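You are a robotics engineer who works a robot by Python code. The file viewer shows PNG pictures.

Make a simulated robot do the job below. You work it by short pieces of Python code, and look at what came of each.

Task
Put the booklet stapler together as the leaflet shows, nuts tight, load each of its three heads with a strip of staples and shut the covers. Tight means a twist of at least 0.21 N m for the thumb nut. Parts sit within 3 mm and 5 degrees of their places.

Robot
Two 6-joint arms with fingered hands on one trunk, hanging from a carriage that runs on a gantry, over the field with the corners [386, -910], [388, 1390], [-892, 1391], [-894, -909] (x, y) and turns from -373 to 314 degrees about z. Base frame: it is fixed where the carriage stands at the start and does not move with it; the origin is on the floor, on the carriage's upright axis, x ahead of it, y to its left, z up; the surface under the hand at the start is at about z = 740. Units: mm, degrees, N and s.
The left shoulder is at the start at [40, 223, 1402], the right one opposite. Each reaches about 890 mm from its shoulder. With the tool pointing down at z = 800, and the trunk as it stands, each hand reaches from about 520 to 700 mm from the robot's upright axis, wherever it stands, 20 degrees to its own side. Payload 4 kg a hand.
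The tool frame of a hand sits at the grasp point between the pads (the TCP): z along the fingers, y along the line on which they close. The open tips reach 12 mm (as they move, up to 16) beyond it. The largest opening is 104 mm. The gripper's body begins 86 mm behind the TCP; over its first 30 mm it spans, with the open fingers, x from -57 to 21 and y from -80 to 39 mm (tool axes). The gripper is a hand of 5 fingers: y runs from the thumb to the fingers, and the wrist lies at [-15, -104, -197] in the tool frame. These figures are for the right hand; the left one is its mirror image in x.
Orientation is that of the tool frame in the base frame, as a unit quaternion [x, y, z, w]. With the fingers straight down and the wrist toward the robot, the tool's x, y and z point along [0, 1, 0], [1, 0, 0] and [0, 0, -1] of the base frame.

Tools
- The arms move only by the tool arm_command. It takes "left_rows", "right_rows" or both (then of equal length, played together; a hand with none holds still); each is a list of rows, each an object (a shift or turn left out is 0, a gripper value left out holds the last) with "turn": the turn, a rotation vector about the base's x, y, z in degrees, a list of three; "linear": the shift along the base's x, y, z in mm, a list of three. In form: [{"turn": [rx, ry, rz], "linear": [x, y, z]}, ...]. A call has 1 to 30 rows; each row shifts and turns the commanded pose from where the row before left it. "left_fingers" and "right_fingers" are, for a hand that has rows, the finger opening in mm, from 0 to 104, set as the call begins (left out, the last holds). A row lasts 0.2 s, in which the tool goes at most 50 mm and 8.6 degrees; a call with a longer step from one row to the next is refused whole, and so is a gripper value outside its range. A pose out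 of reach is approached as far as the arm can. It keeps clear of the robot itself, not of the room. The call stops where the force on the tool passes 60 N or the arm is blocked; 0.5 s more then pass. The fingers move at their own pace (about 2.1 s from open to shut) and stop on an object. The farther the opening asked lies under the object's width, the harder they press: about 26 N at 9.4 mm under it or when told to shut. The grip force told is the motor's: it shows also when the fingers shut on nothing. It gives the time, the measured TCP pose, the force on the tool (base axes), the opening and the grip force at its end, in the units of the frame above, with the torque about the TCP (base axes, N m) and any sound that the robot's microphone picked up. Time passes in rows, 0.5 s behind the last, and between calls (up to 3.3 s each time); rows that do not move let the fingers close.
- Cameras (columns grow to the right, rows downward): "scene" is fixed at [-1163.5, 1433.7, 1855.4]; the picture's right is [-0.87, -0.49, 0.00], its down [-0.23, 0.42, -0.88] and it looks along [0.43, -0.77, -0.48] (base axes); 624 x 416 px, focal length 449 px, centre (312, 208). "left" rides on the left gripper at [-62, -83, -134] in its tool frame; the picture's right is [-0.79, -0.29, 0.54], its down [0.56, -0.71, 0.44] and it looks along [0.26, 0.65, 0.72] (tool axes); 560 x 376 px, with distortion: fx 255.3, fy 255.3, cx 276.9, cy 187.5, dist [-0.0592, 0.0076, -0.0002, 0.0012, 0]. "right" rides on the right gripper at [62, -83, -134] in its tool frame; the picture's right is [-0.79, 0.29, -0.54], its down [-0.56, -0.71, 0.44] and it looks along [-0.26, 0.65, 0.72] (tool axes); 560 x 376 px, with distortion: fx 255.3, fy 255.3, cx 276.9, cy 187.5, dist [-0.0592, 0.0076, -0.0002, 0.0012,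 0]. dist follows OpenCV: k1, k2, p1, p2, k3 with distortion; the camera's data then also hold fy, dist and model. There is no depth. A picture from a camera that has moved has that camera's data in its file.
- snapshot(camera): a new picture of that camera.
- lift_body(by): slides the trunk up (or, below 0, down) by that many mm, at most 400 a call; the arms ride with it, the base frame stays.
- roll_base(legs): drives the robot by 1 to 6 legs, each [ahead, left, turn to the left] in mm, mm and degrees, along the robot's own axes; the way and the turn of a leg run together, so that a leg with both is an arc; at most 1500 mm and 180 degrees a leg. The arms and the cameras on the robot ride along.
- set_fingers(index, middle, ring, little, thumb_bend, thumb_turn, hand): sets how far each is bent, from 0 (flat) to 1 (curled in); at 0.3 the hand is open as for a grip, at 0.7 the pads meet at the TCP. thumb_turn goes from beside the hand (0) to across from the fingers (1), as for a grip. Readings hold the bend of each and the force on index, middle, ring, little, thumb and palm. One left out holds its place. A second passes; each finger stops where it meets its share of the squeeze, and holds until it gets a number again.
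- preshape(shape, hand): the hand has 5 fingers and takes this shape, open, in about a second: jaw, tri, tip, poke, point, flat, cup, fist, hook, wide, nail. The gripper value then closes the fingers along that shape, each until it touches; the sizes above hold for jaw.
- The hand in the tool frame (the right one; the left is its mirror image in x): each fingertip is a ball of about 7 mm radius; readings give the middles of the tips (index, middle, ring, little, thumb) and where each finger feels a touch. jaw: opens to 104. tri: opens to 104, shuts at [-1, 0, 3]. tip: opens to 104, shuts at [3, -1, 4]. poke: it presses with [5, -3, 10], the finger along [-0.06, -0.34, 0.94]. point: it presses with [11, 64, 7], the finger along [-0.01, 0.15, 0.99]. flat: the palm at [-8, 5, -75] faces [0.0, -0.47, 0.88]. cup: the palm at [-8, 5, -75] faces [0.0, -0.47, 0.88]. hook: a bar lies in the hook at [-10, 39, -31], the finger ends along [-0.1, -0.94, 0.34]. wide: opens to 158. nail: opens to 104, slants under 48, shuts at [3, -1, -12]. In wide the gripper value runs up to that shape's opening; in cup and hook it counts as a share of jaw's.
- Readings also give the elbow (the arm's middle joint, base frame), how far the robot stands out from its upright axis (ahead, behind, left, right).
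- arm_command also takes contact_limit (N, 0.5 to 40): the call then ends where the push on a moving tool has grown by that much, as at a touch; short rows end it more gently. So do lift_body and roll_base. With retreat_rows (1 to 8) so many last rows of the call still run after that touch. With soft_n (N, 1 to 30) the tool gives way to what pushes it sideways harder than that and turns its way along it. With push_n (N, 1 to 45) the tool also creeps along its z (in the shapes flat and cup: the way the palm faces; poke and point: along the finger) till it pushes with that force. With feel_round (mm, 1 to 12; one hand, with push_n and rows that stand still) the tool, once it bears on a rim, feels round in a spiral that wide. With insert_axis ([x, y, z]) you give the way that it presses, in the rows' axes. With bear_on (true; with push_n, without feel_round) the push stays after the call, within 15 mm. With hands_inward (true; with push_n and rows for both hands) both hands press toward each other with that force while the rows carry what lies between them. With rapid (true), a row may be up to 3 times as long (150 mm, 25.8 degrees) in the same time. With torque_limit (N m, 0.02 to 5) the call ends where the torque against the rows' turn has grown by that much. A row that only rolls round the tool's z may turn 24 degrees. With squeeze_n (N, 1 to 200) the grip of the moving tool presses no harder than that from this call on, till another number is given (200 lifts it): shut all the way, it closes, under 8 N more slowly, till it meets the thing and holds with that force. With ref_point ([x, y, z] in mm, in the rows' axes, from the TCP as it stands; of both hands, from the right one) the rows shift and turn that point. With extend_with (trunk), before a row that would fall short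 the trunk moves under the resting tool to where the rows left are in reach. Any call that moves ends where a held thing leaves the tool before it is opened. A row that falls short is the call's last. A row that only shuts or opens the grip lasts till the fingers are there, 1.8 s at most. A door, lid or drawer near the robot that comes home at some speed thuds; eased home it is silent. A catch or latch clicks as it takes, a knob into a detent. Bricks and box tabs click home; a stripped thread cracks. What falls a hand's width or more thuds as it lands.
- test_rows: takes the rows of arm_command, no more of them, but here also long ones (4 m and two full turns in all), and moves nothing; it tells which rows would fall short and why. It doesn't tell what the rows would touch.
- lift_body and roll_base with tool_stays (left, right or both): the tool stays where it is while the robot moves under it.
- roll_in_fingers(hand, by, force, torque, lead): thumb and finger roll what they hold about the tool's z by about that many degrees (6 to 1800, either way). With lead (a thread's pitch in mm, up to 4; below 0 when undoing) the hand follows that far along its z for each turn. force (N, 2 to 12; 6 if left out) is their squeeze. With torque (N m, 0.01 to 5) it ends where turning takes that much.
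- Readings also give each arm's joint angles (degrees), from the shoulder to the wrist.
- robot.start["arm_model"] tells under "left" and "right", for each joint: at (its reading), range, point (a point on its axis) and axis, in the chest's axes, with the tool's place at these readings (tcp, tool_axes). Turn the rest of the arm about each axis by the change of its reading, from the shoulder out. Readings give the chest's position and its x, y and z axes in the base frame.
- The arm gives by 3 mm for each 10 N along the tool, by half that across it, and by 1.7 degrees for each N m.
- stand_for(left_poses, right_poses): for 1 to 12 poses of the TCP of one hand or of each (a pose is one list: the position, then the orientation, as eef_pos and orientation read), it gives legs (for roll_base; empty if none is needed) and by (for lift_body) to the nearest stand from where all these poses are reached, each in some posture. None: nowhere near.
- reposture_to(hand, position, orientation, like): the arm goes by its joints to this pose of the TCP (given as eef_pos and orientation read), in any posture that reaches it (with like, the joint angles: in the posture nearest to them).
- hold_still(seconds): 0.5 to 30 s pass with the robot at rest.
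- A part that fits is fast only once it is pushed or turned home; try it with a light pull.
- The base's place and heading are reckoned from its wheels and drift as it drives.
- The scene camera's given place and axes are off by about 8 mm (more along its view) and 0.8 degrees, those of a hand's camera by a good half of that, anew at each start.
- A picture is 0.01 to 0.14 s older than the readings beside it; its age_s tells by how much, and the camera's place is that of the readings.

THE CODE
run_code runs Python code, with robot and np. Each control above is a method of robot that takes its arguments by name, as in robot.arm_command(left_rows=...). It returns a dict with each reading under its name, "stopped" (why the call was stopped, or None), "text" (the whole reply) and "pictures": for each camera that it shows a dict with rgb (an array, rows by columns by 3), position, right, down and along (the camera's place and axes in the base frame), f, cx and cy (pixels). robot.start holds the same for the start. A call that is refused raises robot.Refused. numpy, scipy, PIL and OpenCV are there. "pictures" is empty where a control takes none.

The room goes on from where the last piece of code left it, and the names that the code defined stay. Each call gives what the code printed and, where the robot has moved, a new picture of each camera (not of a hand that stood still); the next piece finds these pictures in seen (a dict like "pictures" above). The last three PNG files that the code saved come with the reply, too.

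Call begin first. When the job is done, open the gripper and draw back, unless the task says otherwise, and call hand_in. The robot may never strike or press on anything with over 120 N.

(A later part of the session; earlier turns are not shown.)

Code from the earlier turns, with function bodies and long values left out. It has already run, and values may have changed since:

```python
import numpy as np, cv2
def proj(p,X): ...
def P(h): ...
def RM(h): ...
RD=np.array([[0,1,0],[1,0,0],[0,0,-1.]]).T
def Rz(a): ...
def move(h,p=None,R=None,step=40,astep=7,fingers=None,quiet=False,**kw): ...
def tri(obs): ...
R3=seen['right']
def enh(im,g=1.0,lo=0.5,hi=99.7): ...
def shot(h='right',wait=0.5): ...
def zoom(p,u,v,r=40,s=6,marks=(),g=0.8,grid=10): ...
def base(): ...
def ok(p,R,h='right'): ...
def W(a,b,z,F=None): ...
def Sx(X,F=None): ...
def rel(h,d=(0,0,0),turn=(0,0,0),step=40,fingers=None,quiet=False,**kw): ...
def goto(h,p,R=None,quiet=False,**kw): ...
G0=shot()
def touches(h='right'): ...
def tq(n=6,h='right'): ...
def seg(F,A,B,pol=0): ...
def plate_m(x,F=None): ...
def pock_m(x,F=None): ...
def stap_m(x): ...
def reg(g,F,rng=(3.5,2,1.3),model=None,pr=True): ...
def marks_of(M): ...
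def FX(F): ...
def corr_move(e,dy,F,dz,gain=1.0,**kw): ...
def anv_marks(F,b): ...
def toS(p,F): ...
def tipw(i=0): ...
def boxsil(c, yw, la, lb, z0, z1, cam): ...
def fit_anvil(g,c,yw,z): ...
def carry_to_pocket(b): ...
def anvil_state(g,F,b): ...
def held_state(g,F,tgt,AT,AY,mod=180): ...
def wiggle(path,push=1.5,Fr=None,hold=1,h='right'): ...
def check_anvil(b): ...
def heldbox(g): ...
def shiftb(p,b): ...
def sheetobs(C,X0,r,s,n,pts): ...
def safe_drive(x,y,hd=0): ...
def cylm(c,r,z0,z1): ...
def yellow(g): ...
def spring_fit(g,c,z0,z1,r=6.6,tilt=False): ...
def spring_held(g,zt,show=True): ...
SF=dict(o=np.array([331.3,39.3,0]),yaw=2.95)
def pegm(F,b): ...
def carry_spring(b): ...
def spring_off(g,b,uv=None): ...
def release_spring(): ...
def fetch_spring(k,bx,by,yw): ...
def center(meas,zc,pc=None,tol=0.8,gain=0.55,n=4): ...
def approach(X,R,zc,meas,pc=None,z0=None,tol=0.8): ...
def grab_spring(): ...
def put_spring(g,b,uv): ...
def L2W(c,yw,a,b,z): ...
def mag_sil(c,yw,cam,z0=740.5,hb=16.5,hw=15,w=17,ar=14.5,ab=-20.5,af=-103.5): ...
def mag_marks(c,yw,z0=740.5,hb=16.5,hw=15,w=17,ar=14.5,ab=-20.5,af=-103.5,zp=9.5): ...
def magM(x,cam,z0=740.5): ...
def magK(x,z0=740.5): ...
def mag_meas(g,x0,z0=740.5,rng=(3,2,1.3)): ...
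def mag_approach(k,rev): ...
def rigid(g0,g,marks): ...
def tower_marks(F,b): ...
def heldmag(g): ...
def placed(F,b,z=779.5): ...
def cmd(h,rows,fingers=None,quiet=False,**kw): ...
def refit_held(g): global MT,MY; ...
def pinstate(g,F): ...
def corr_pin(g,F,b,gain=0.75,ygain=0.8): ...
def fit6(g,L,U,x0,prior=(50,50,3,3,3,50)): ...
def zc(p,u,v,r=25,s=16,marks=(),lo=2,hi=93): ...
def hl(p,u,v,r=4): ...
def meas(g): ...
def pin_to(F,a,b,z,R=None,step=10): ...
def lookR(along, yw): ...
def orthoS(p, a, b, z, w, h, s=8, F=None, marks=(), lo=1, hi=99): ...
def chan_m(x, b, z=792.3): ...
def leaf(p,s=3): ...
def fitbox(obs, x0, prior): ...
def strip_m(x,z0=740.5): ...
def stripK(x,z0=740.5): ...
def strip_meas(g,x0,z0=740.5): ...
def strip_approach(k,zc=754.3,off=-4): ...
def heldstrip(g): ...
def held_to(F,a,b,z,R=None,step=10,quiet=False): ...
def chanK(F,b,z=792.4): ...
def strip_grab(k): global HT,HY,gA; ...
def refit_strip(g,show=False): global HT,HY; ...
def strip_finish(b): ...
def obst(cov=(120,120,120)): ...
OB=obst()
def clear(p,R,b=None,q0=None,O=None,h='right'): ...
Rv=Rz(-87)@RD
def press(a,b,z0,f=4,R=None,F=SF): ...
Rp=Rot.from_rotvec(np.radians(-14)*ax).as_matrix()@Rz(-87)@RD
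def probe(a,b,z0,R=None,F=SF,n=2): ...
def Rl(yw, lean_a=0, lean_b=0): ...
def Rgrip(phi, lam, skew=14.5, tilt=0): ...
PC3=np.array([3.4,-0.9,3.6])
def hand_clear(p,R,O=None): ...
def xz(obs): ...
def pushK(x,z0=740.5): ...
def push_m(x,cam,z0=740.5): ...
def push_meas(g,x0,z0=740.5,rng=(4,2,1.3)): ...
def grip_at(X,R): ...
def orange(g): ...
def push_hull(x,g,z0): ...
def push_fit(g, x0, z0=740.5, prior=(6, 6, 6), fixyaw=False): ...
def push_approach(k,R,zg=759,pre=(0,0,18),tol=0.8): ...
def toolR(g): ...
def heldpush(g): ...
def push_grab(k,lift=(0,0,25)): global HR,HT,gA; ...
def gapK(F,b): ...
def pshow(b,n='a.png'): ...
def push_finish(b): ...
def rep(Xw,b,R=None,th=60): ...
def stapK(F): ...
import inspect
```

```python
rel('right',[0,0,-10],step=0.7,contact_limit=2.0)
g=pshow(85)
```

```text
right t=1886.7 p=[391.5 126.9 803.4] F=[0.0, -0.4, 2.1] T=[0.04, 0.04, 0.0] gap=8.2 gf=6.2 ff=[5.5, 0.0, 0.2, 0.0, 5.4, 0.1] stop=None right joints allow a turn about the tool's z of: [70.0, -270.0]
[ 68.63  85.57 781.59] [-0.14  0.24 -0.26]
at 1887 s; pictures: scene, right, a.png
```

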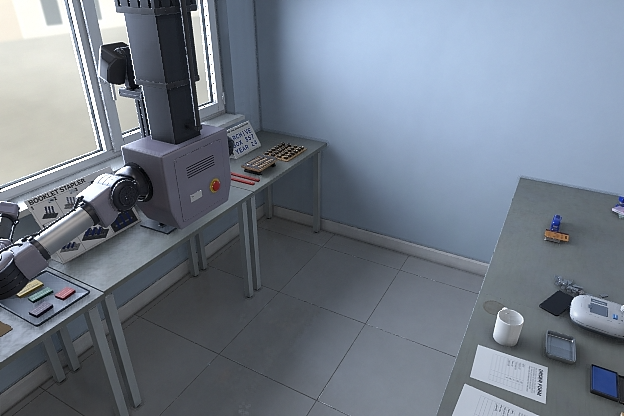

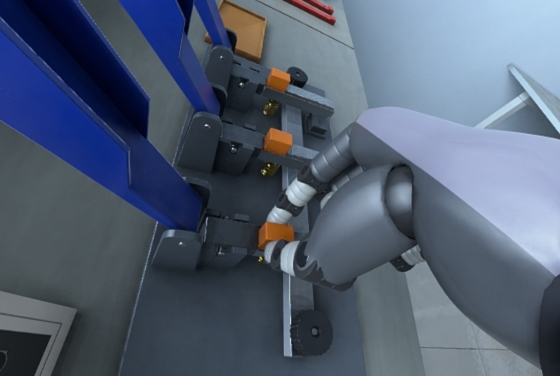

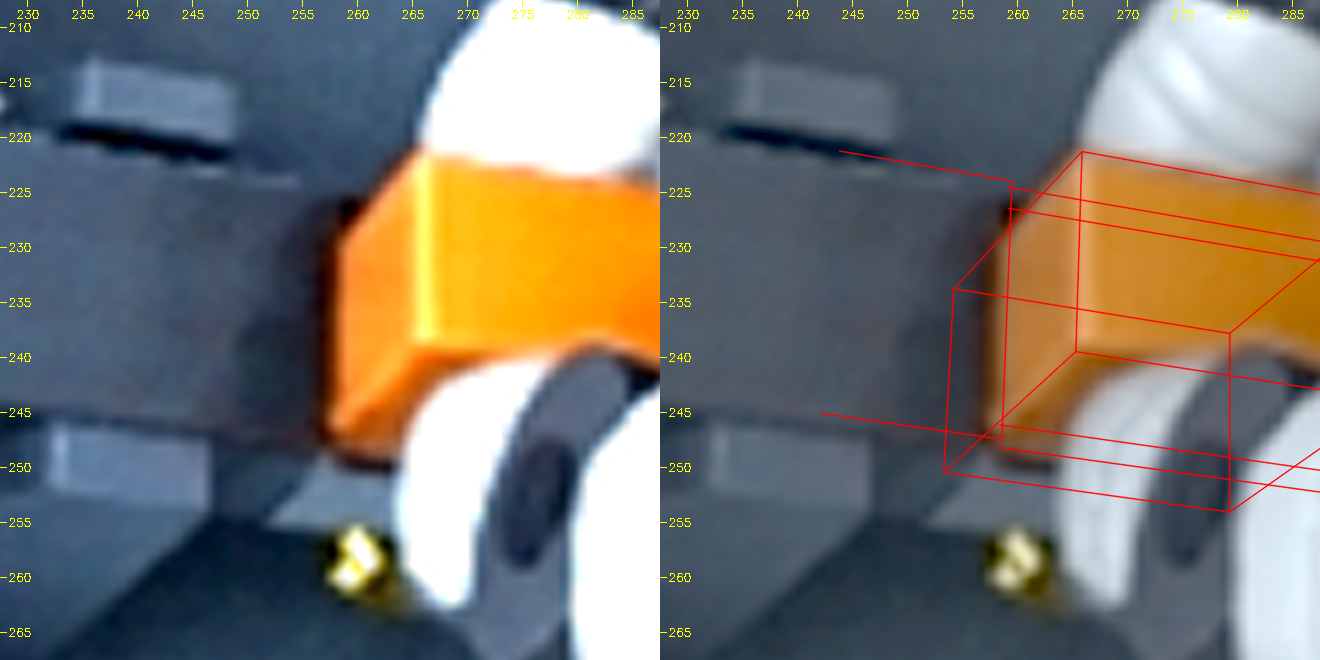

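```python
g=push_finish(85)
```

```text
right t=1889.0 p=[391.4 127.  802.9] F=[-1.6, 0.0, 3.5] T=[-0.02, -0.01, 0.01] gap=8.3 gf=6.0 ff=[5.8, 0.0, 0.0, 0.1, 6.0, 0.1] stop=None right joints allow a turn about the tool's z of: [70.0, -270.0]
[ 68.4   84.93 781.31]
right t=1891.5 p=[391.  127.7 802.5] F=[0.5, -0.4, 0.7] T=[0.05, 0.0, 0.03] gap=29.4 gf=0.1 ff=[0.0, 0.1, 0.0, 0.0, 0.0, 0.0] stop=None right joints allow a turn about the tool's z of: [70.0, -270.0]
right t=1896.5 p=[314.7  68.3 835.6] F=[0.3, 0.3, -0.2] T=[-0.01, -0.01, -0.01] gap=29.4 gf=0.1 ff=[0.0, 0.0, 0.0, 0.0, 0.0, 0.0] stop=None err [-0.08 -0.19  0.6 ] [0.11 0.   0.09] []
at 1897 s; pictures: scene, right, a.png
```

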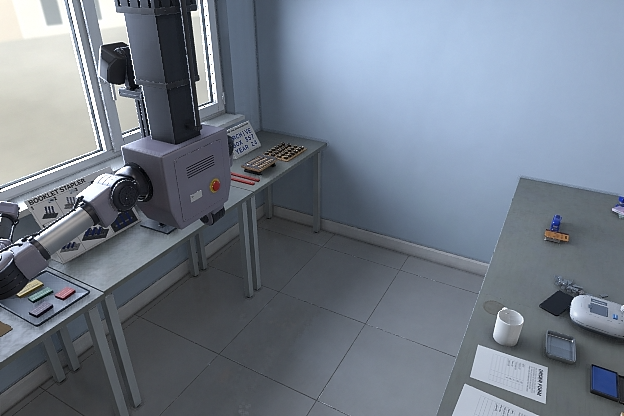

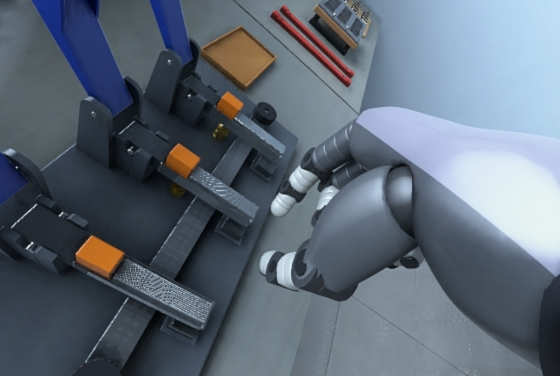

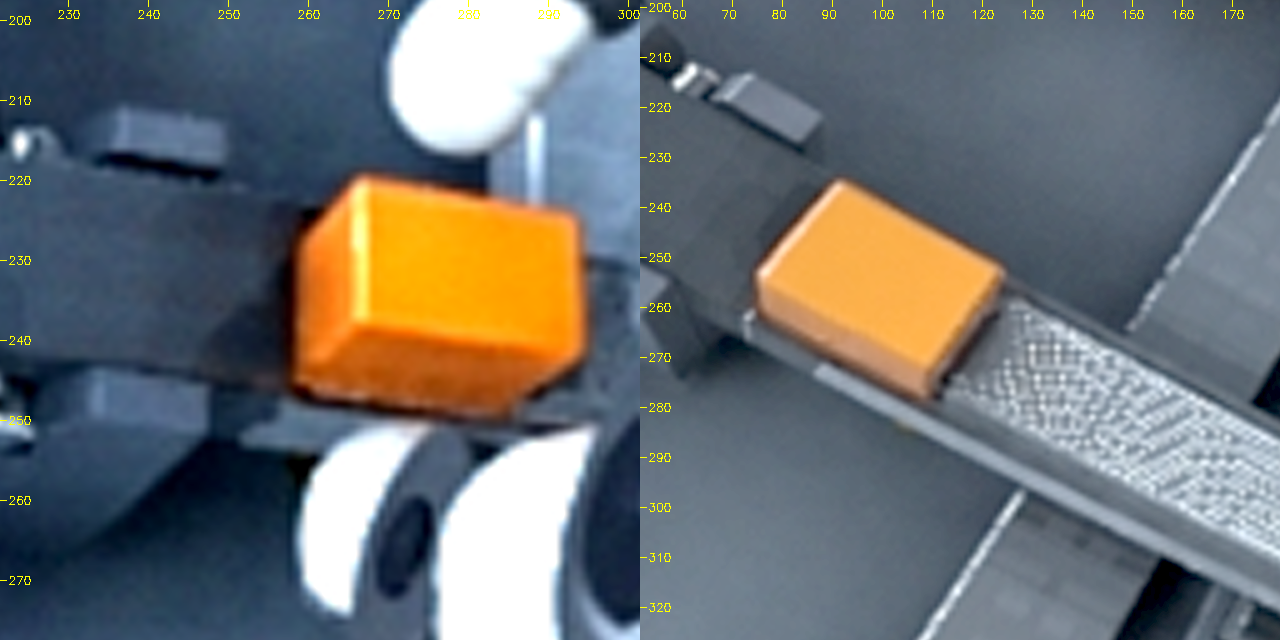

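```python
import os
G_=globals()
print(len(os.listdir('pics')))
try:
    print(np.shape(leaf(R3)))
except Exception as e: print(e)
ims=[]
for k in ['L1','R1','R2','L2','R3','R4','R5','G0','G1']:
    ims.append(G_[k]['rgb'])
from PIL import Image
H=376;Wd=560
sh_=np.zeros((H*3,Wd*3,3),np.uint8)
for i,im in enumerate(ims):
    sh_[(i//3)*H:(i//3)*H+H,(i%3)*Wd:(i%3)*Wd+Wd]=im[:H,:Wd]
Image.fromarray(sh_).save('a.png')
```

```text
1938
(930, 1290, 3)
at 1897 s; pictures: a.png
```

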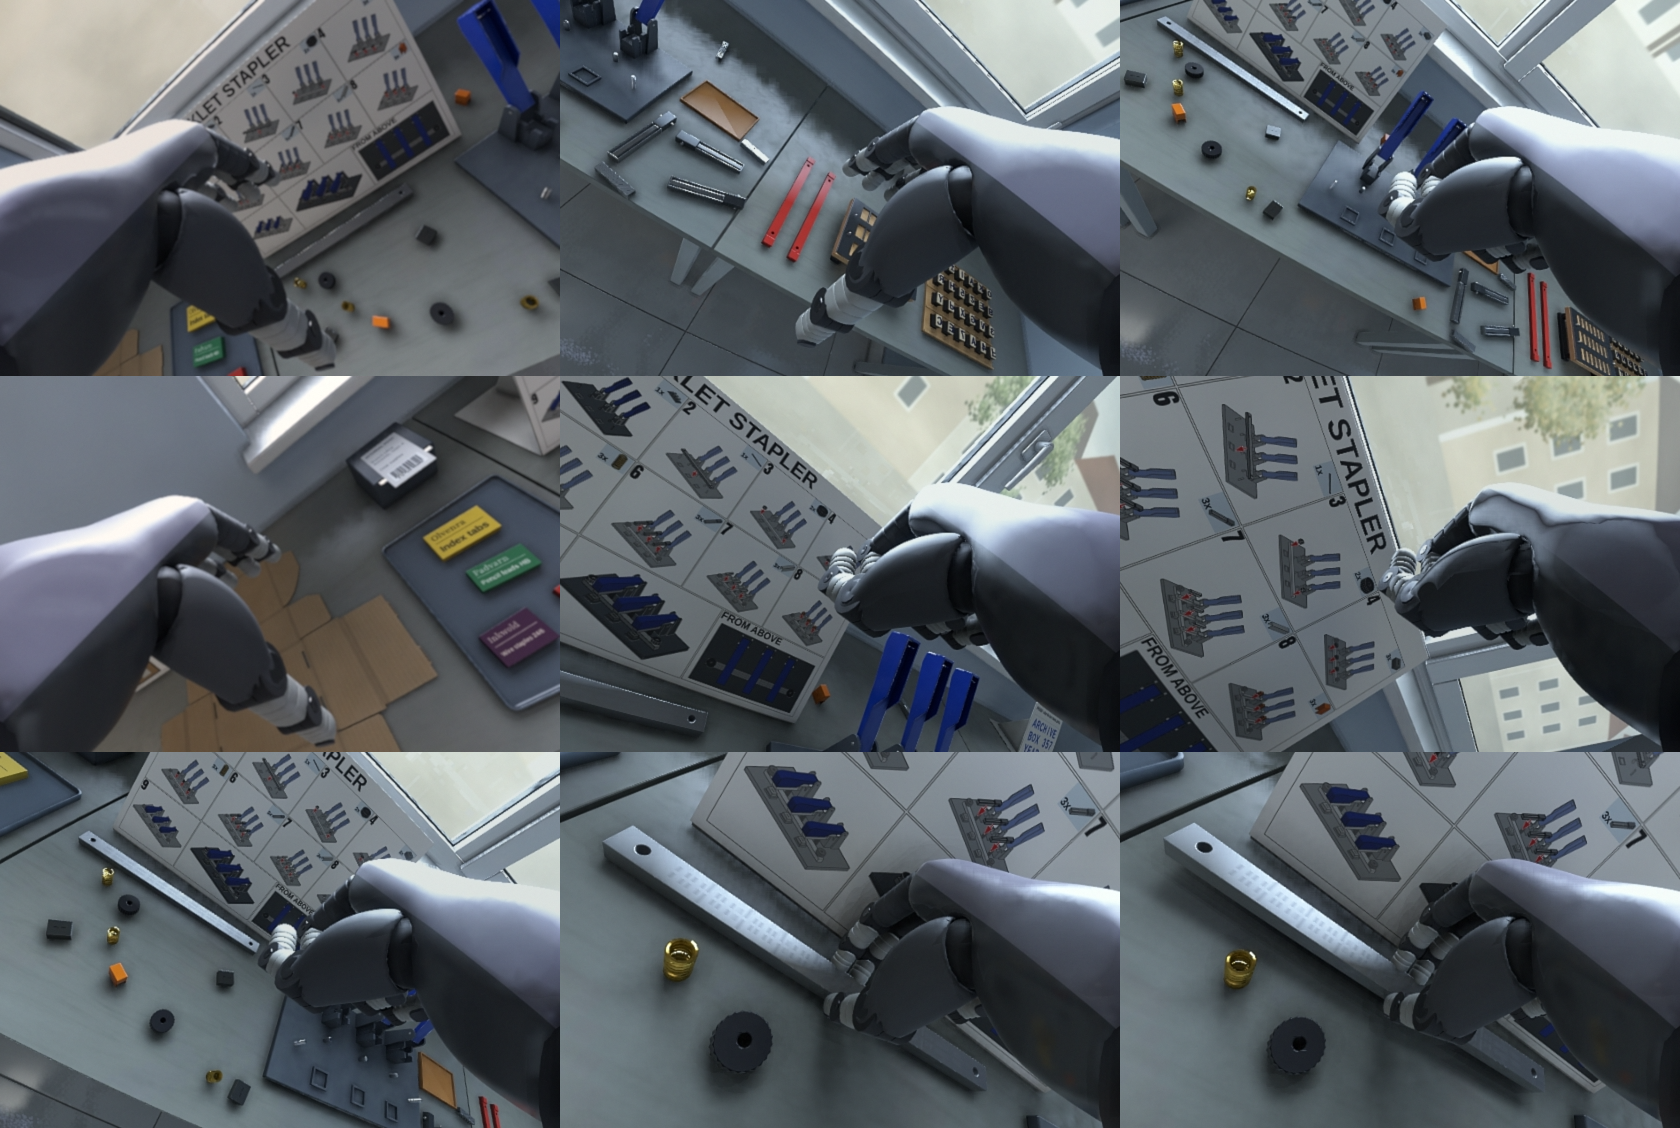

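```python
a1=leaf(R3); a2=leaf(G0)
Image.fromarray(enh(np.asarray(a1)) if False else np.asarray(a1).astype(np.uint8)).save('a.png')
Image.fromarray(np.asarray(zoom(G0,240,65,r=75,s=7))).save('b.png')
Image.fromarray(np.asarray(zoom(R3,65,235,r=70,s=7))).save('c.png')
```

```text
at 1897 s; pictures: a.png, b.png, c.png
```

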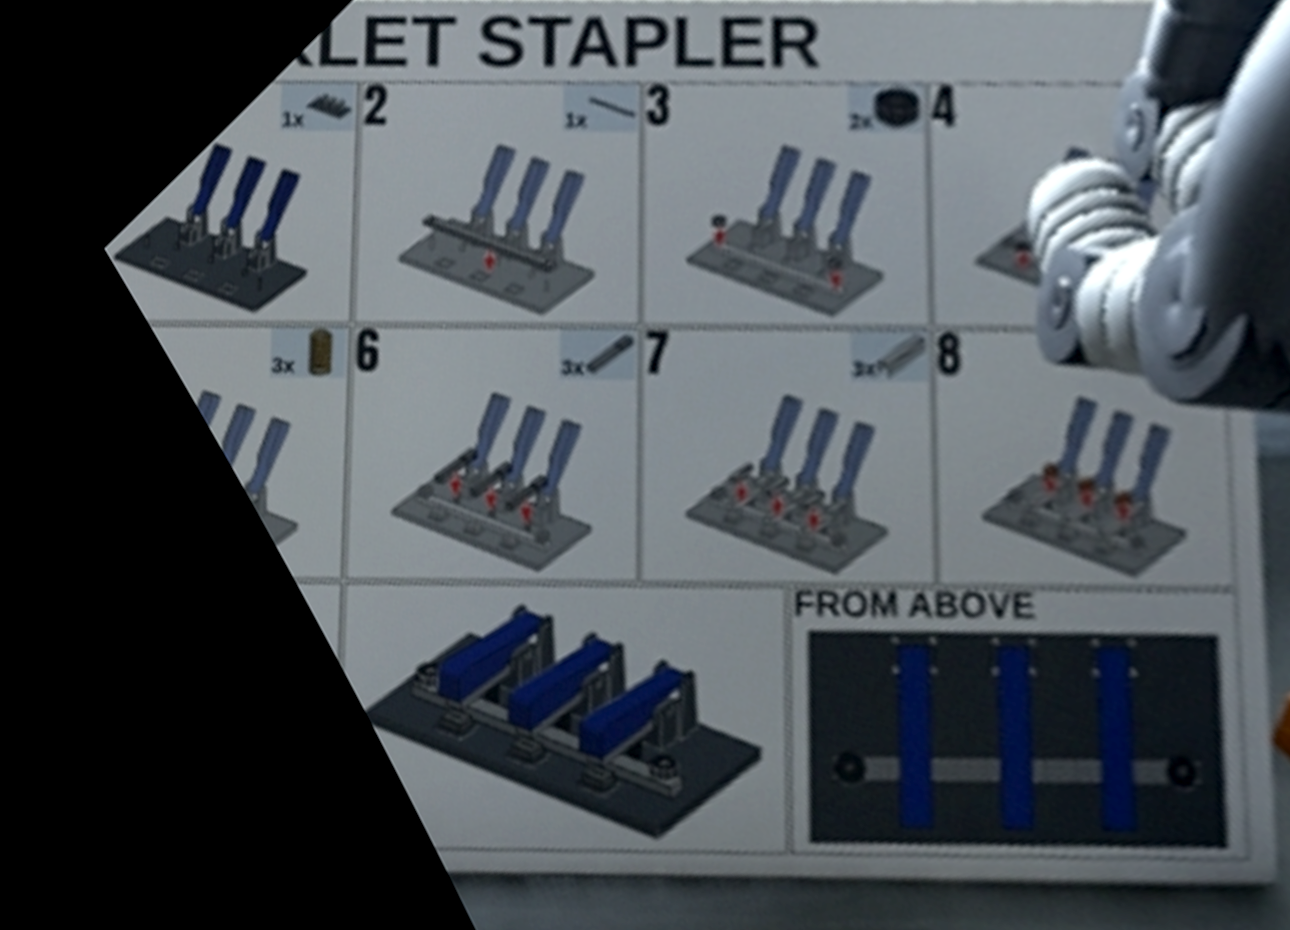

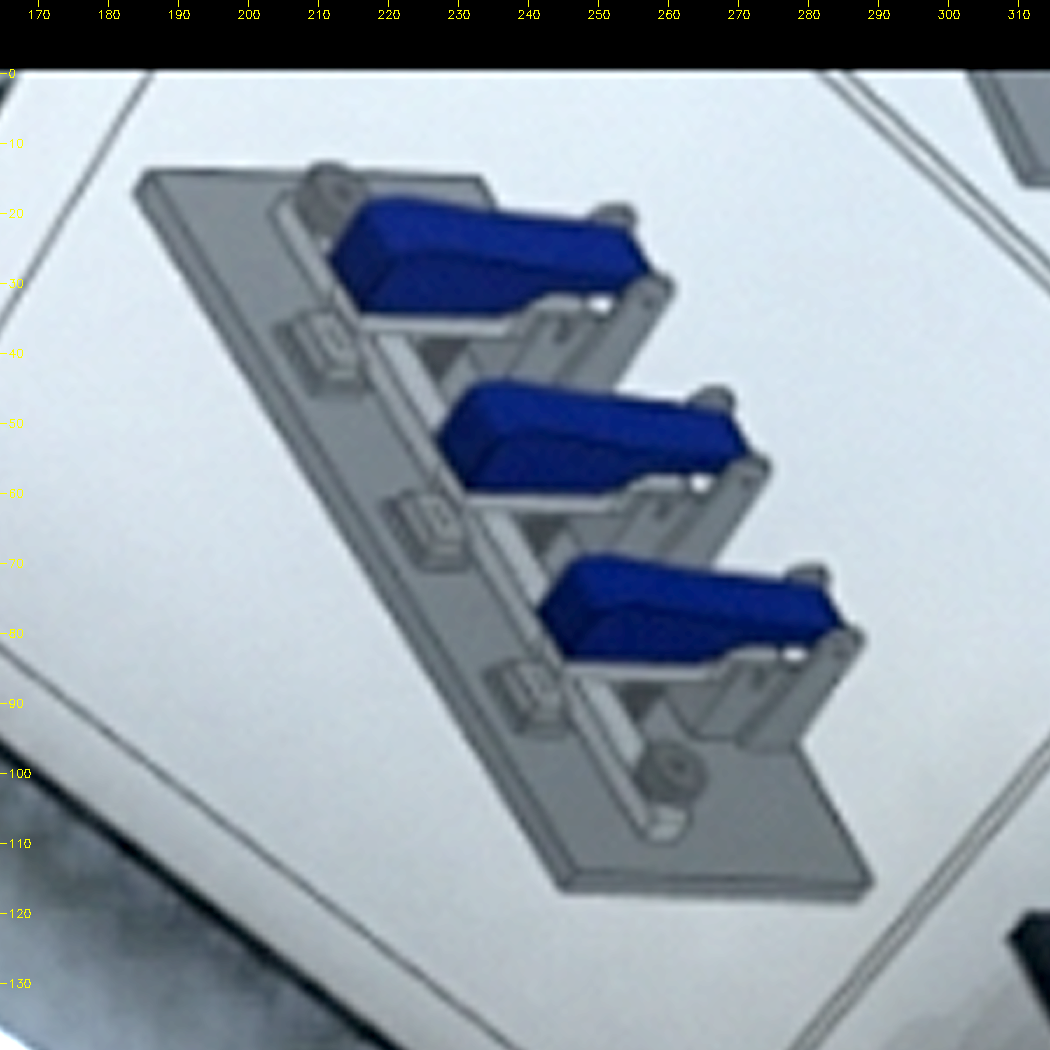

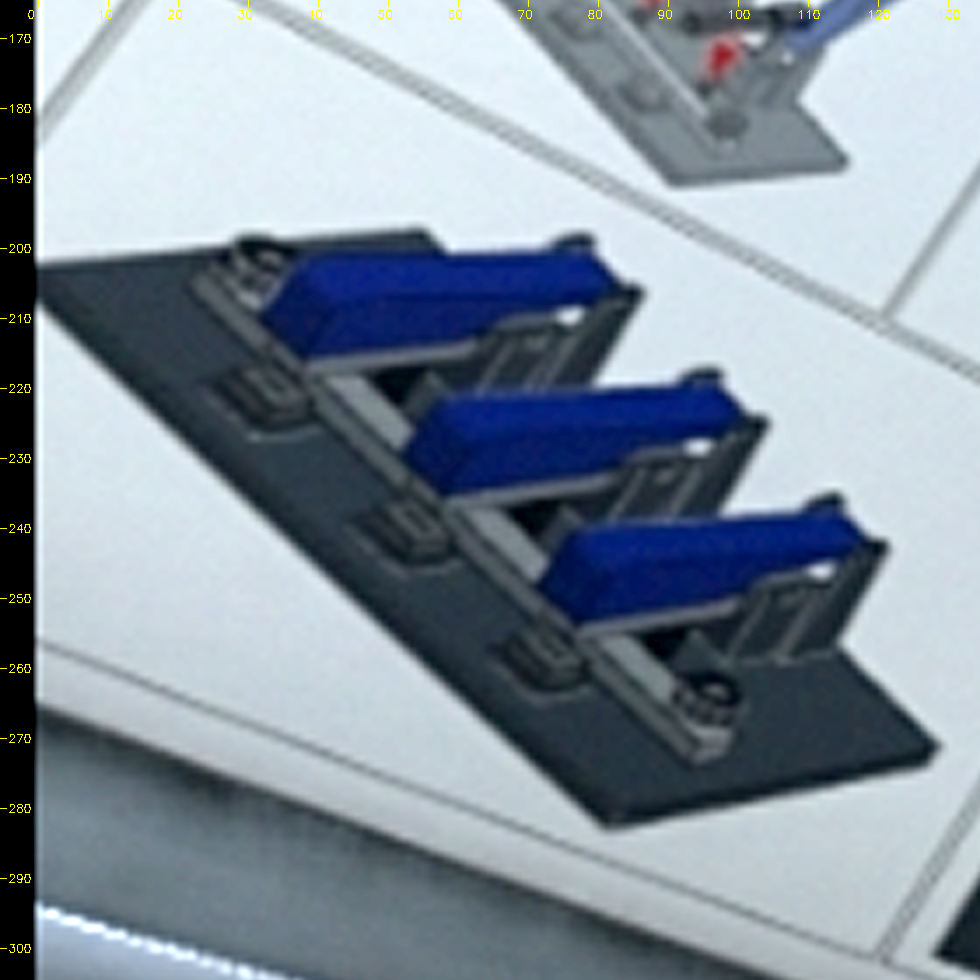

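```python
HA,HZ=126.5,812.0
def covpt(th,s,t,b,F=None):
    c,sn=np.cos(np.radians(th)),np.sin(np.radians(th))
    return W(HA-s*c+t*sn,b,HZ+s*sn+t*c,F if F is not None else SF)
print(base(), RM('right').round(2), Rv.round(2), Rp.round(2), PC3)
print(list(OB.keys()), {k:np.shape(v) for k,v in OB.items()})
for R,nm in [(Rv,'Rv'),(Rp,'Rp')]:
    for th in (123,90,60,30,0):
        X=covpt(th,126.5,-6,85)
        p=grip_at(X,R)
        print(nm,th,np.round(p,1),ok(p,R),clear(p,R))
```

```text
[-149.2   491.8    -0.54] [[ 1.    0.05 -0.  ]
 [ 0.05 -1.    0.  ]
 [ 0.   -0.   -1.  ]] [[ 1.    0.05  0.  ]
 [ 0.05 -1.    0.  ]
 [ 0.    0.   -1.  ]] [[ 0.97  0.05  0.24]
 [ 0.05 -1.    0.01]
 [ 0.24  0.   -0.97]] [ 3.4 -0.9  3.6]
['covL', 'covC', 'covR', 'leaf', 'wall', 'sign'] {'covL': (267, 3), 'covC': (267, 3), 'covR': (267, 3), 'leaf': (1302, 3), 'wall': (1125, 3), 'sign': (108, 3)}
Rv 123 [513.7 132.9 925. ] (True, [54.0, -2.0, 0.0, 39.0, -38.0, -91.0, 87.0], np.float64(0.0)) ([54.0, -2.0, 0.0, 39.0, -38.0, -91.0, 87.0], np.float64(0.0), 12, [184.0, 279.0, 1102.0], {'covL': (-5, 'h0'), 'covC': (32, 'h1'), 'covR': (112, 'h2'), 'leaf': (52, 'h16'), 'wall': (194, 'h16'), 'sign': (665, 'h2')})
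Rv 90 [443.9 129.3 942.1] (True, [40.0, -2.0, 0.0, 68.0, -40.0, -103.0, 77.0], np.float64(0.0)) ([40.0, -2.0, 0.0, 68.0, -40.0, -103.0, 77.0], np.float64(0.0), 7, [132.0, 280.0, 1036.0], {'covL': (46, 'h0'), 'covC': (70, 'h0'), 'covR': (133, 'h2'), 'leaf': (119, 'h16'), 'wall': (261, 'h16'), 'sign': (669, 'h2')})
Rv 60 [381.6 126.1 922.2] (True, [29.0, -2.0, 0.0, 84.0, -41.0, -106.0, 74.0], np.float64(0.0)) ([29.0, -2.0, 0.0, 84.0, -41.0, -106.0, 74.0], np.float64(0.0), 4, [80.0, 279.0, 993.0], {'covL': (88, 'h0'), 'covC': (103, 'h0'), 'covR': (158, 'h1'), 'leaf': (167, 'h16'), 'wall': (307, 'h16'), 'sign': (676, 'h2')})
Rv 30 [337.5 123.8 873.7] (True, [19.0, -2.0, 0.0, 90.0, -40.0, -103.0, 76.0], np.float64(0.0)) ([19.0, -2.0, 0.0, 90.0, -40.0, -103.0, 76.0], np.float64(0.0), 7, [28.0, 278.0, 964.0], {'covL': (100, 'h0'), 'covC': (111, 'h0'), 'covR': (162, 'h1'), 'leaf': (186, 'h16'), 'wall': (334, 'h16'), 'sign': (685, 'h2')})
Rv 0 [323.6 123.1 809.6] (True, [14.0, -2.0, 0.0, 85.0, -39.0, -95.0, 82.0], np.float64(0.0)) ([14.0, -2.0, 0.0, 85.0, -39.0, -95.0, 82.0], np.float64(0.0), 12, [-1.0, 278.0, 953.0], {'covL': (99, 'h1'), 'covC': (105, 'h2'), 'covR': (149, 'h2'), 'leaf': (172, 'h16'), 'wall': (339, 'h16'), 'sign': (688, 'h2')})
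Rp 123 [512.9 132.9 924. ] (True, [42.0, -2.0, 0.0, 58.0, -38.0, -86.0, 90.0], np.float64(0.0)) ([42.0, -2.0, 0.0, 58.0, -38.0, -86.0, 90.0], np.float64(0.0), 12, [143.0, 280.0, 1047.0], {'covL': (-6, 'h0'), 'covC': (33, 'h1'), 'covR': (112, 'h2'), 'leaf': (62, 'h9'), 'wall': (216, 'h0'), 'sign': (665, 'h2')})
Rp 90 [443.1 129.3 941.2] (True, [31.0, -2.0, 0.0, 81.0, -38.0, -95.0, 82.0], np.float64(0.0)) ([31.0, -2.0, 0.0, 81.0, -38.0, -95.0, 82.0], np.float64(0.0), 12, [94.0, 280.0, 1003.0], {'covL': (47, 'h0'), 'covC': (70, 'h0'), 'covR': (137, 'h1'), 'leaf': (131, 'h9'), 'wall': (285, 'h0'), 'sign': (670, 'h2')})
Rp 60 [380.8 126.1 921.2] (True, [21.0, -2.0, 0.0, 95.0, -39.0, -97.0, 80.0], np.float64(0.0)) ([21.0, -2.0, 0.0, 95.0, -39.0, -97.0, 80.0], np.float64(0.0), 12, [38.0, 280.0, 969.0], {'covL': (88, 'h0'), 'covC': (103, 'h0'), 'covR': (161, 'h1'), 'leaf': (179, 'h9'), 'wall': (345, 'h16'), 'sign': (678, 'h2')})
Rp 30 [336.7 123.8 872.7] (True, [11.0, -2.0, 0.0, 99.0, -38.0, -93.0, 83.0], np.float64(0.0)) ([11.0, -2.0, 0.0, 99.0, -38.0, -93.0, 83.0], np.float64(0.0), 12, [-18.0, 279.0, 948.0], {'covL': (100, 'h0'), 'covC': (111, 'h0'), 'covR': (165, 'h0'), 'leaf': (199, 'h9'), 'wall': (372, 'h16'), 'sign': (689, 'h2')})
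Rp 0 [322.8 123.1 808.7] (True, [6.0, -2.0, 0.0, 94.0, -38.0, -84.0, 90.0], np.float64(0.0)) ([6.0, -2.0, 0.0, 94.0, -38.0, -84.0, 90.0], np.float64(0.0), 12, [-48.0, 277.0, 941.0], {'covL': (102, 'h0'), 'covC': (111, 'h1'), 'covR': (158, 'h2'), 'leaf': (185, 'h9'), 'wall': (376, 'h16'), 'sign': (692, 'h2')})
at 1897 s; pictures: none, as the robot has not moved
```

```python
Rc=Rl(-87,0,0) if False else Rz(-87)@RD
move('right',[320,100,900],Rv)
goto('right',[400,110,985],Rv); c1=shot()
goto('right',[470,125,985],Rv,fingers=48); c2=shot()
def covK(b,th=123,L=145,F=None,t1=4,t0=-22,hw=12.5):
    K=[]
    for sb in (-hw,hw):
        pts=[(0,t1),(L,t1),(L,t0),(52,t0),(45,-6),(0,-6),(0,t1)]
        for (s0,u0),(s1,u1) in zip(pts[:-1],pts[1:]):
            K.append((covpt(th,s0,u0,b+sb,F),covpt(th,s1,u1,b+sb,F)))
    for s,t in [(L,t1),(L,t0)]:
        K.append((covpt(th,s,t,b-hw,F),covpt(th,s,t,b+hw,F)))
    return K
import cv2
def overlay(g,K,s=2,col=(255,0,0)):
    im=cv2.resize(np.ascontiguousarray(g['rgb']),None,fx=s,fy=s,interpolation=cv2.INTER_CUBIC)
    im=(255*(im/255.)**0.75).astype(np.uint8)
    for A,B in K:
        pts=[proj(g,np.array(A)*(1-t)+np.array(B)*t) for t in np.linspace(0,1,8)]
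        pts=np.array([[ (p[0]+0.5)*s-0.5,(p[1]+0.5)*s-0.5] for p in pts])
        if np.abs(pts).max()<5000: cv2.polylines(im,[np.round(pts*8).astype(np.int32)],False,col,1,cv2.LINE_AA,3)
    return im
KK=covK(85)+covK(0)+covK(-85)
Image.fromarray(overlay(c1,KK)).save('a.png');Image.fromarray(overlay(c2,KK)).save('b.png')
```

```text
right t=1897.9 p=[320.7 101.4 900.3] F=[0.1, -0.4, -0.4] T=[-0.01, 0.01, 0.01] gap=29.3 gf=0.0 ff=[0.0, 0.1, 0.1, 0.0, 0.1, 0.0] stop=None err [0.7 1.4 0.3] 0.4 right joints allow a turn about the tool's z of: [10.0, -180.0]
right t=1899.6 p=[401.2 109.7 984.2] F=[-1.1, 0.7, -0.3] T=[0.0, 0.0, 0.03] gap=29.3 gf=0.0 ff=[0.1, 0.0, 0.0, 0.0, 0.0, 0.1] stop=None err [ 1.2 -0.3 -0.8] [-0.01  0.57 -0.25] []
right t=1902.0 p=[469.6 125.4 985.9] F=[0.7, -0.9, 0.7] T=[-0.03, -0.04, 0.0] gap=48.8 gf=0.1 ff=[0.0, 0.0, 0.0, 0.0, 0.0, 0.0] stop=None err [-0.4  0.4  0.9] [ 0.12 -0.11  0.21] []
at 1902 s; pictures: scene, right, a.png, b.png
```

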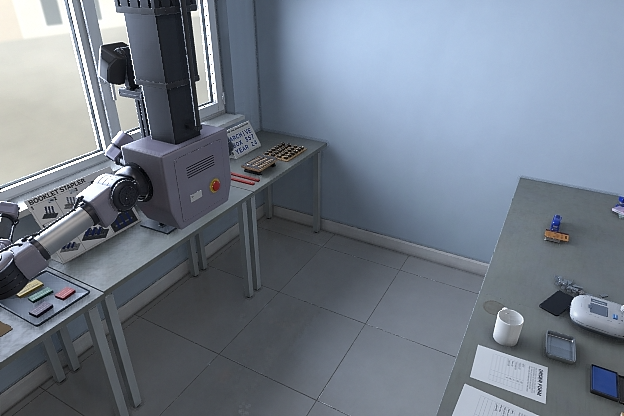

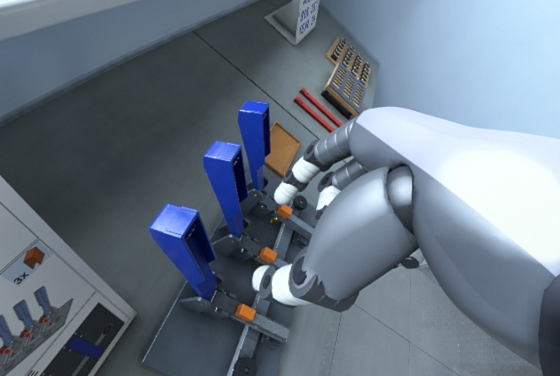

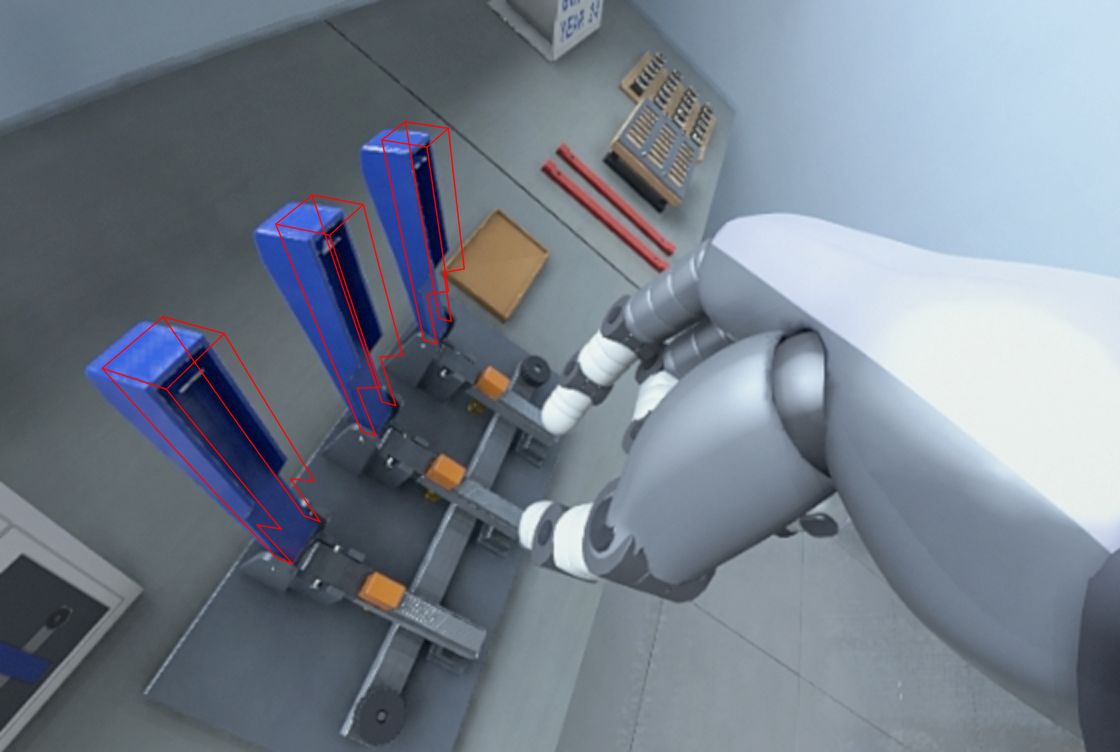

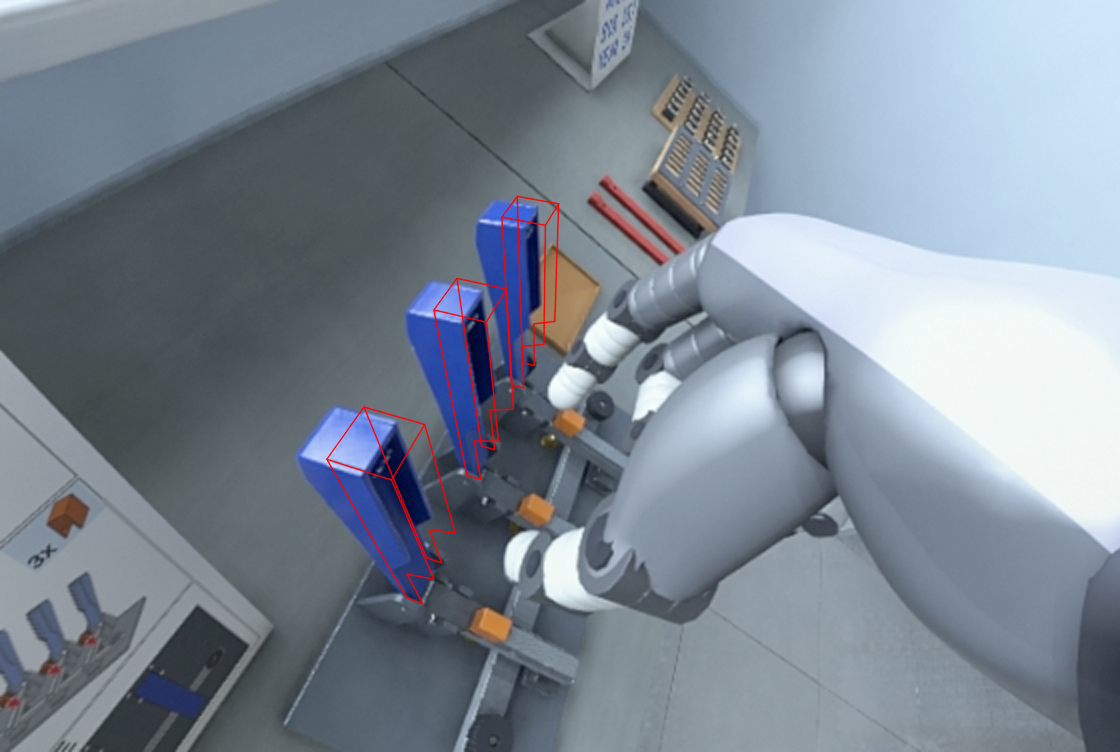

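```python
goto('right',[520,110,975],Rv); c3=shot()
X=covpt(123,140,3,85)
ims=[]
for g in (c1,c2,c3):
    u,v=proj(g,X)[:2]
    ims.append(np.asarray(zc(g,int(u),int(v),r=36,s=8,lo=1,hi=99.5)))
Image.fromarray(np.hstack(ims)).save('a.png')
```

```text
right t=1904.3 p=[519.6 111.1 975.7] F=[0.3, 0.2, -0.3] T=[-0.02, -0.02, 0.0] gap=48.8 gf=0.0 ff=[0.0, 0.0, 0.0, 0.0, 0.1, 0.1] stop=None err [-0.4  1.1  0.7] [ 0.12 -0.11  0.21] []
at 1905 s; pictures: scene, right, a.png
```

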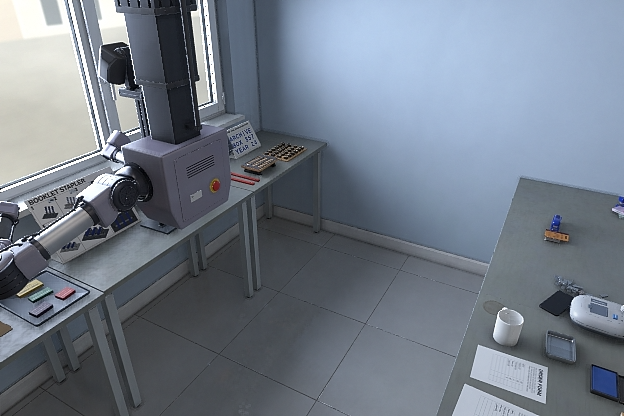

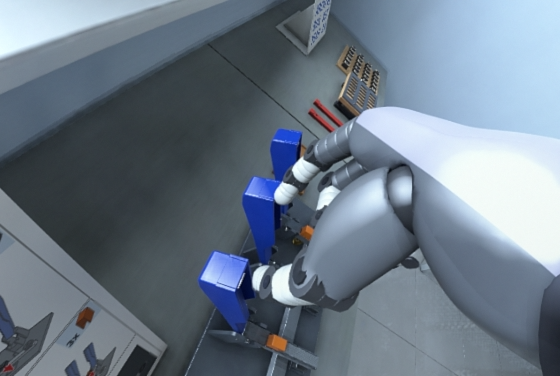

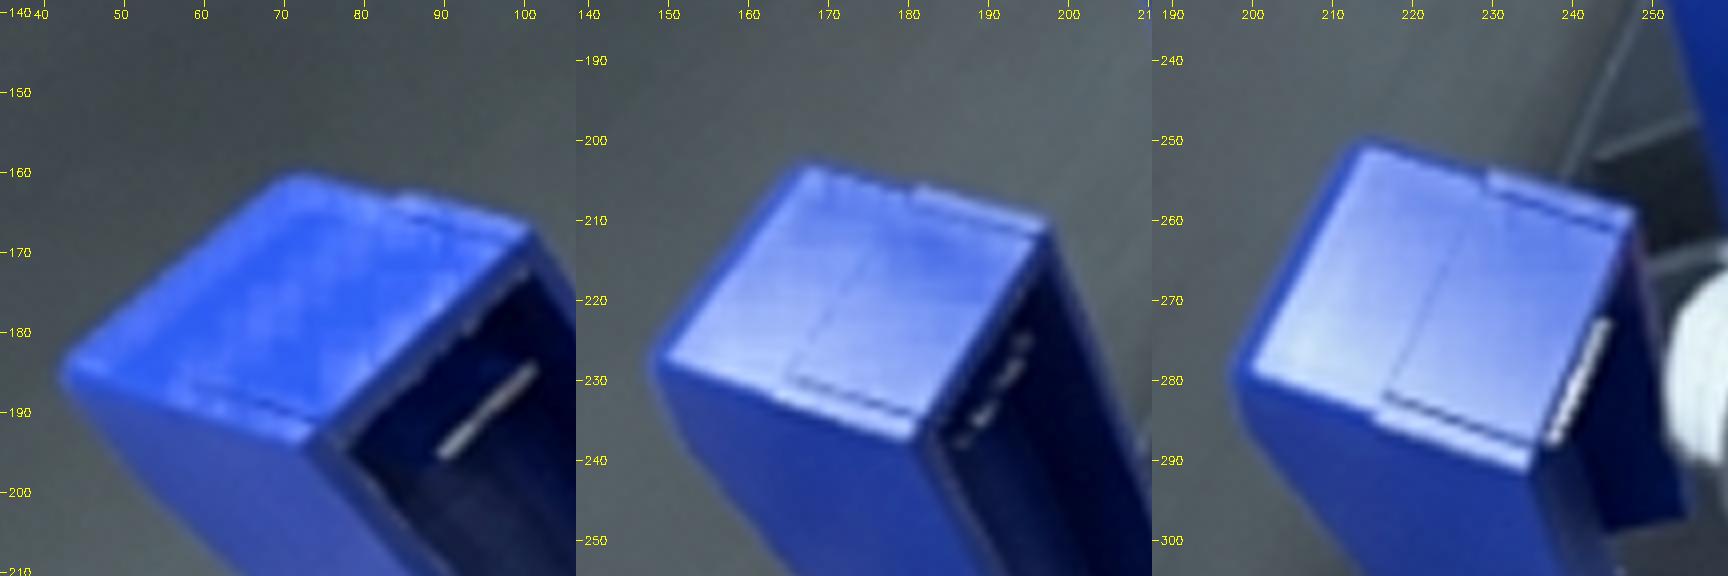

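```python
obs={'skirtL':[(72.3,194.2),(180.6,237.8),(234.6,291.6)],
     'skirtR':[(100.9,166.8),(197.8,210.0),(248.0,258.6)],
     'topL':[(42.6,184.5),(149.0,227.5),(199.2,279.3)],
     'topR':[(71.5,160.0),(167.0,202.8),(214.0,250.4)],
     'stepL':[(56.3,188.8),(163.0,232.6),(215.0,285.3)],
     'stepR':[(85,162.2),(181.0,205.3),(229.6,253.7)]}
for k,o in obs.items():
    r=tri([(g,u,v) for g,(u,v) in zip((c1,c2,c3),o)])
    X=r[0] if isinstance(r,tuple) else r
    s_=Sx(X,SF); da,dz=s_[0]-HA,s_[2]-HZ
    print(k,np.round(s_,1),'r',round(np.hypot(da,dz),1),'phi',round(np.degrees(np.arctan2(dz,-da)),1), r[1] if isinstance(r,tuple) else '')
```

```text
skirtL [194.6  97.6 935.1] r 140.7 phi 119.0 [[-0.8, 0.0], [1.0, 0.4], [-0.4, -0.5]]
skirtR [195.   72.  935.2] r 140.9 phi 119.1 [[-0.5, -0.3], [0.9, 0.5], [-0.5, -0.3]]
topL [217.1  96.9 918.5] r 139.8 phi 130.4 [[-1.0, 0.1], [1.0, 0.5], [-0.3, -0.7]]
topR [217.4  72.5 918.5] r 140.0 phi 130.5 [[-1.2, 0.3], [1.0, 0.6], [-0.2, -1.0]]
stepL [206.7  97.3 925.9] r 139.2 phi 125.1 [[-1.3, 0.5], [1.2, 0.2], [-0.3, -0.8]]
stepR [207.2  71.9 926.6] r 140.2 phi 125.2 [[-1.0, 0.1], [1.0, 0.7], [-0.3, -0.9]]
at 1905 s; pictures: none, as the robot has not moved
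```

```python
def tipmid(): return (np.array(tipw(0))+np.array(tipw(4)))/2
print(Sx(tipw(0),SF),Sx(tipw(4),SF), [np.round(Sx(tipw(i),SF)) for i in (1,2,3)])
off=tipmid()-P('right'); print(off)
TH0=125.0
def covK(b,th=TH0,L=140,F=None,t1=13,t0=-14.8,hw=12.7):
    K=[]
    for sb in (-hw,hw):
        pts=[(0,5),(L,t1),(L,t0),(52,t0),(45,-3),(0,-5),(0,5)]
        for (s0,u0),(s1,u1) in zip(pts[:-1],pts[1:]):
            K.append((covpt(th,s0,u0,b+sb,F),covpt(th,s1,u1,b+sb,F)))
    for s,t in [(L,t1),(L,t0)]:
        K.append((covpt(th,s,t,b-hw,F),covpt(th,s,t,b+hw,F)))
    return K
Xg=covpt(TH0,127,-1,84.7); print(Xg,Sx(Xg,SF))
goto('right',Xg-off+[0,0,35],Rv)
g=shot()
Image.fromarray(overlay(g,covK(85)+covK(0)+covK(-85))).save('a.png')
print(Sx(tipw(0),SF),Sx(tipw(4),SF))
```

```text
[199.49  32.56 971.36] [190.81  94.62 973.66] [array([ 182.,   66., 1022.]), array([ 166.,   71., 1031.]), array([ 149.,   72., 1038.])]
[ 3.42  1.65 -3.19]
[525.2  134.1  916.61] [198.53  84.7  916.61]
right t=1906.5 p=[523.1 132.5 955.1] F=[-0.9, -1.0, 0.1] T=[0.0, 0.02, 0.0] gap=48.8 gf=0.0 ff=[0.0, 0.0, 0.0, 0.1, 0.0, 0.0] stop=None err [1.32 0.05 0.3 ] [-0.01  0.23 -0.02] []
[204.24  53.6  950.37] [195.82 115.7  952.61]
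at 1907 s; pictures: scene, right, a.png
```

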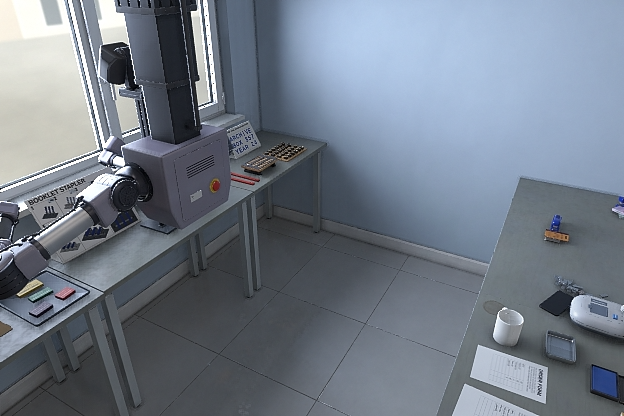

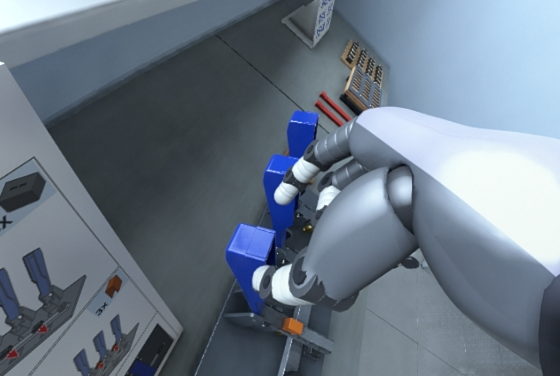

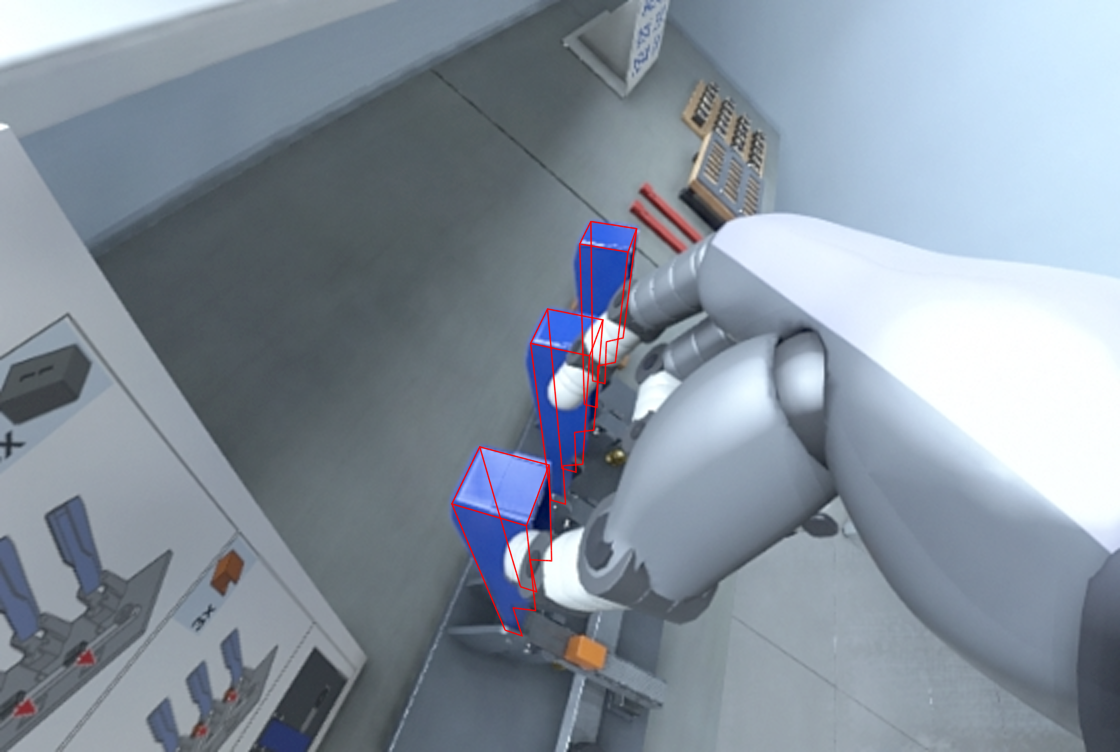

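```python
Rk=Rz(-96.5)@RD
offT=Rv.T@off
offk=Rk@offT
for th in (125,60,0):
    p=covpt(th,127,-1,85)-offk; print(ok(p,Rk)[0],clear(p,Rk)[4])
goto('right',Xg-offk+[0,0,30],Rk)
print(Sx(tipw(0),SF),Sx(tipw(4),SF))
rel('right',Xg-tipmid(),step=5,contact_limit=3,fingers=40)
print(Sx(tipw(0),SF),Sx(tipw(4),SF))
g=shot()
Image.fromarray(overlay(g,covK(85))).save('a.png')
```

```text
True {'covL': (-5, 'h0'), 'covC': (31, 'h2'), 'covR': (109, 'h2'), 'leaf': (33, 'h16'), 'wall': (174, 'h16'), 'sign': (664, 'h2')}
True {'covL': (88, 'h0'), 'covC': (102, 'h0'), 'covR': (159, 'h1'), 'leaf': (152, 'h16'), 'wall': (292, 'h16'), 'sign': (675, 'h2')}
True {'covL': (97, 'h16'), 'covC': (111, 'h1'), 'covR': (154, 'h2'), 'leaf': (162, 'h16'), 'wall': (326, 'h16'), 'sign': (689, 'h2')}
right t=1908.7 p=[520.4 133.1 949. ] F=[-0.3, 0.9, 0.2] T=[0.01, -0.01, 0.01] gap=48.8 gf=0.0 ff=[0.0, 0.1, 0.0, 0.0, 0.0, 0.0] stop=None err [-1.16  0.06 -0.8 ] [ 0.24  0.1  -0.04] []
[196.39  53.5  944.57] [198.34 116.12 947.03]
right t=1910.2 p=[522.7 132.9 918.1] F=[-0.2, 0.0, 0.2] T=[0.0, 0.01, -0.01] gap=42.1 gf=0.0 ff=[0.0, 0.0, 0.0, 0.0, 0.0, 0.0] stop=None right joints allow a turn about the tool's z of: [0.0, -150.0]
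[199.21  55.5  914.28] [201.63 111.18 914.71]
at 1911 s; pictures: scene, right, a.png
```

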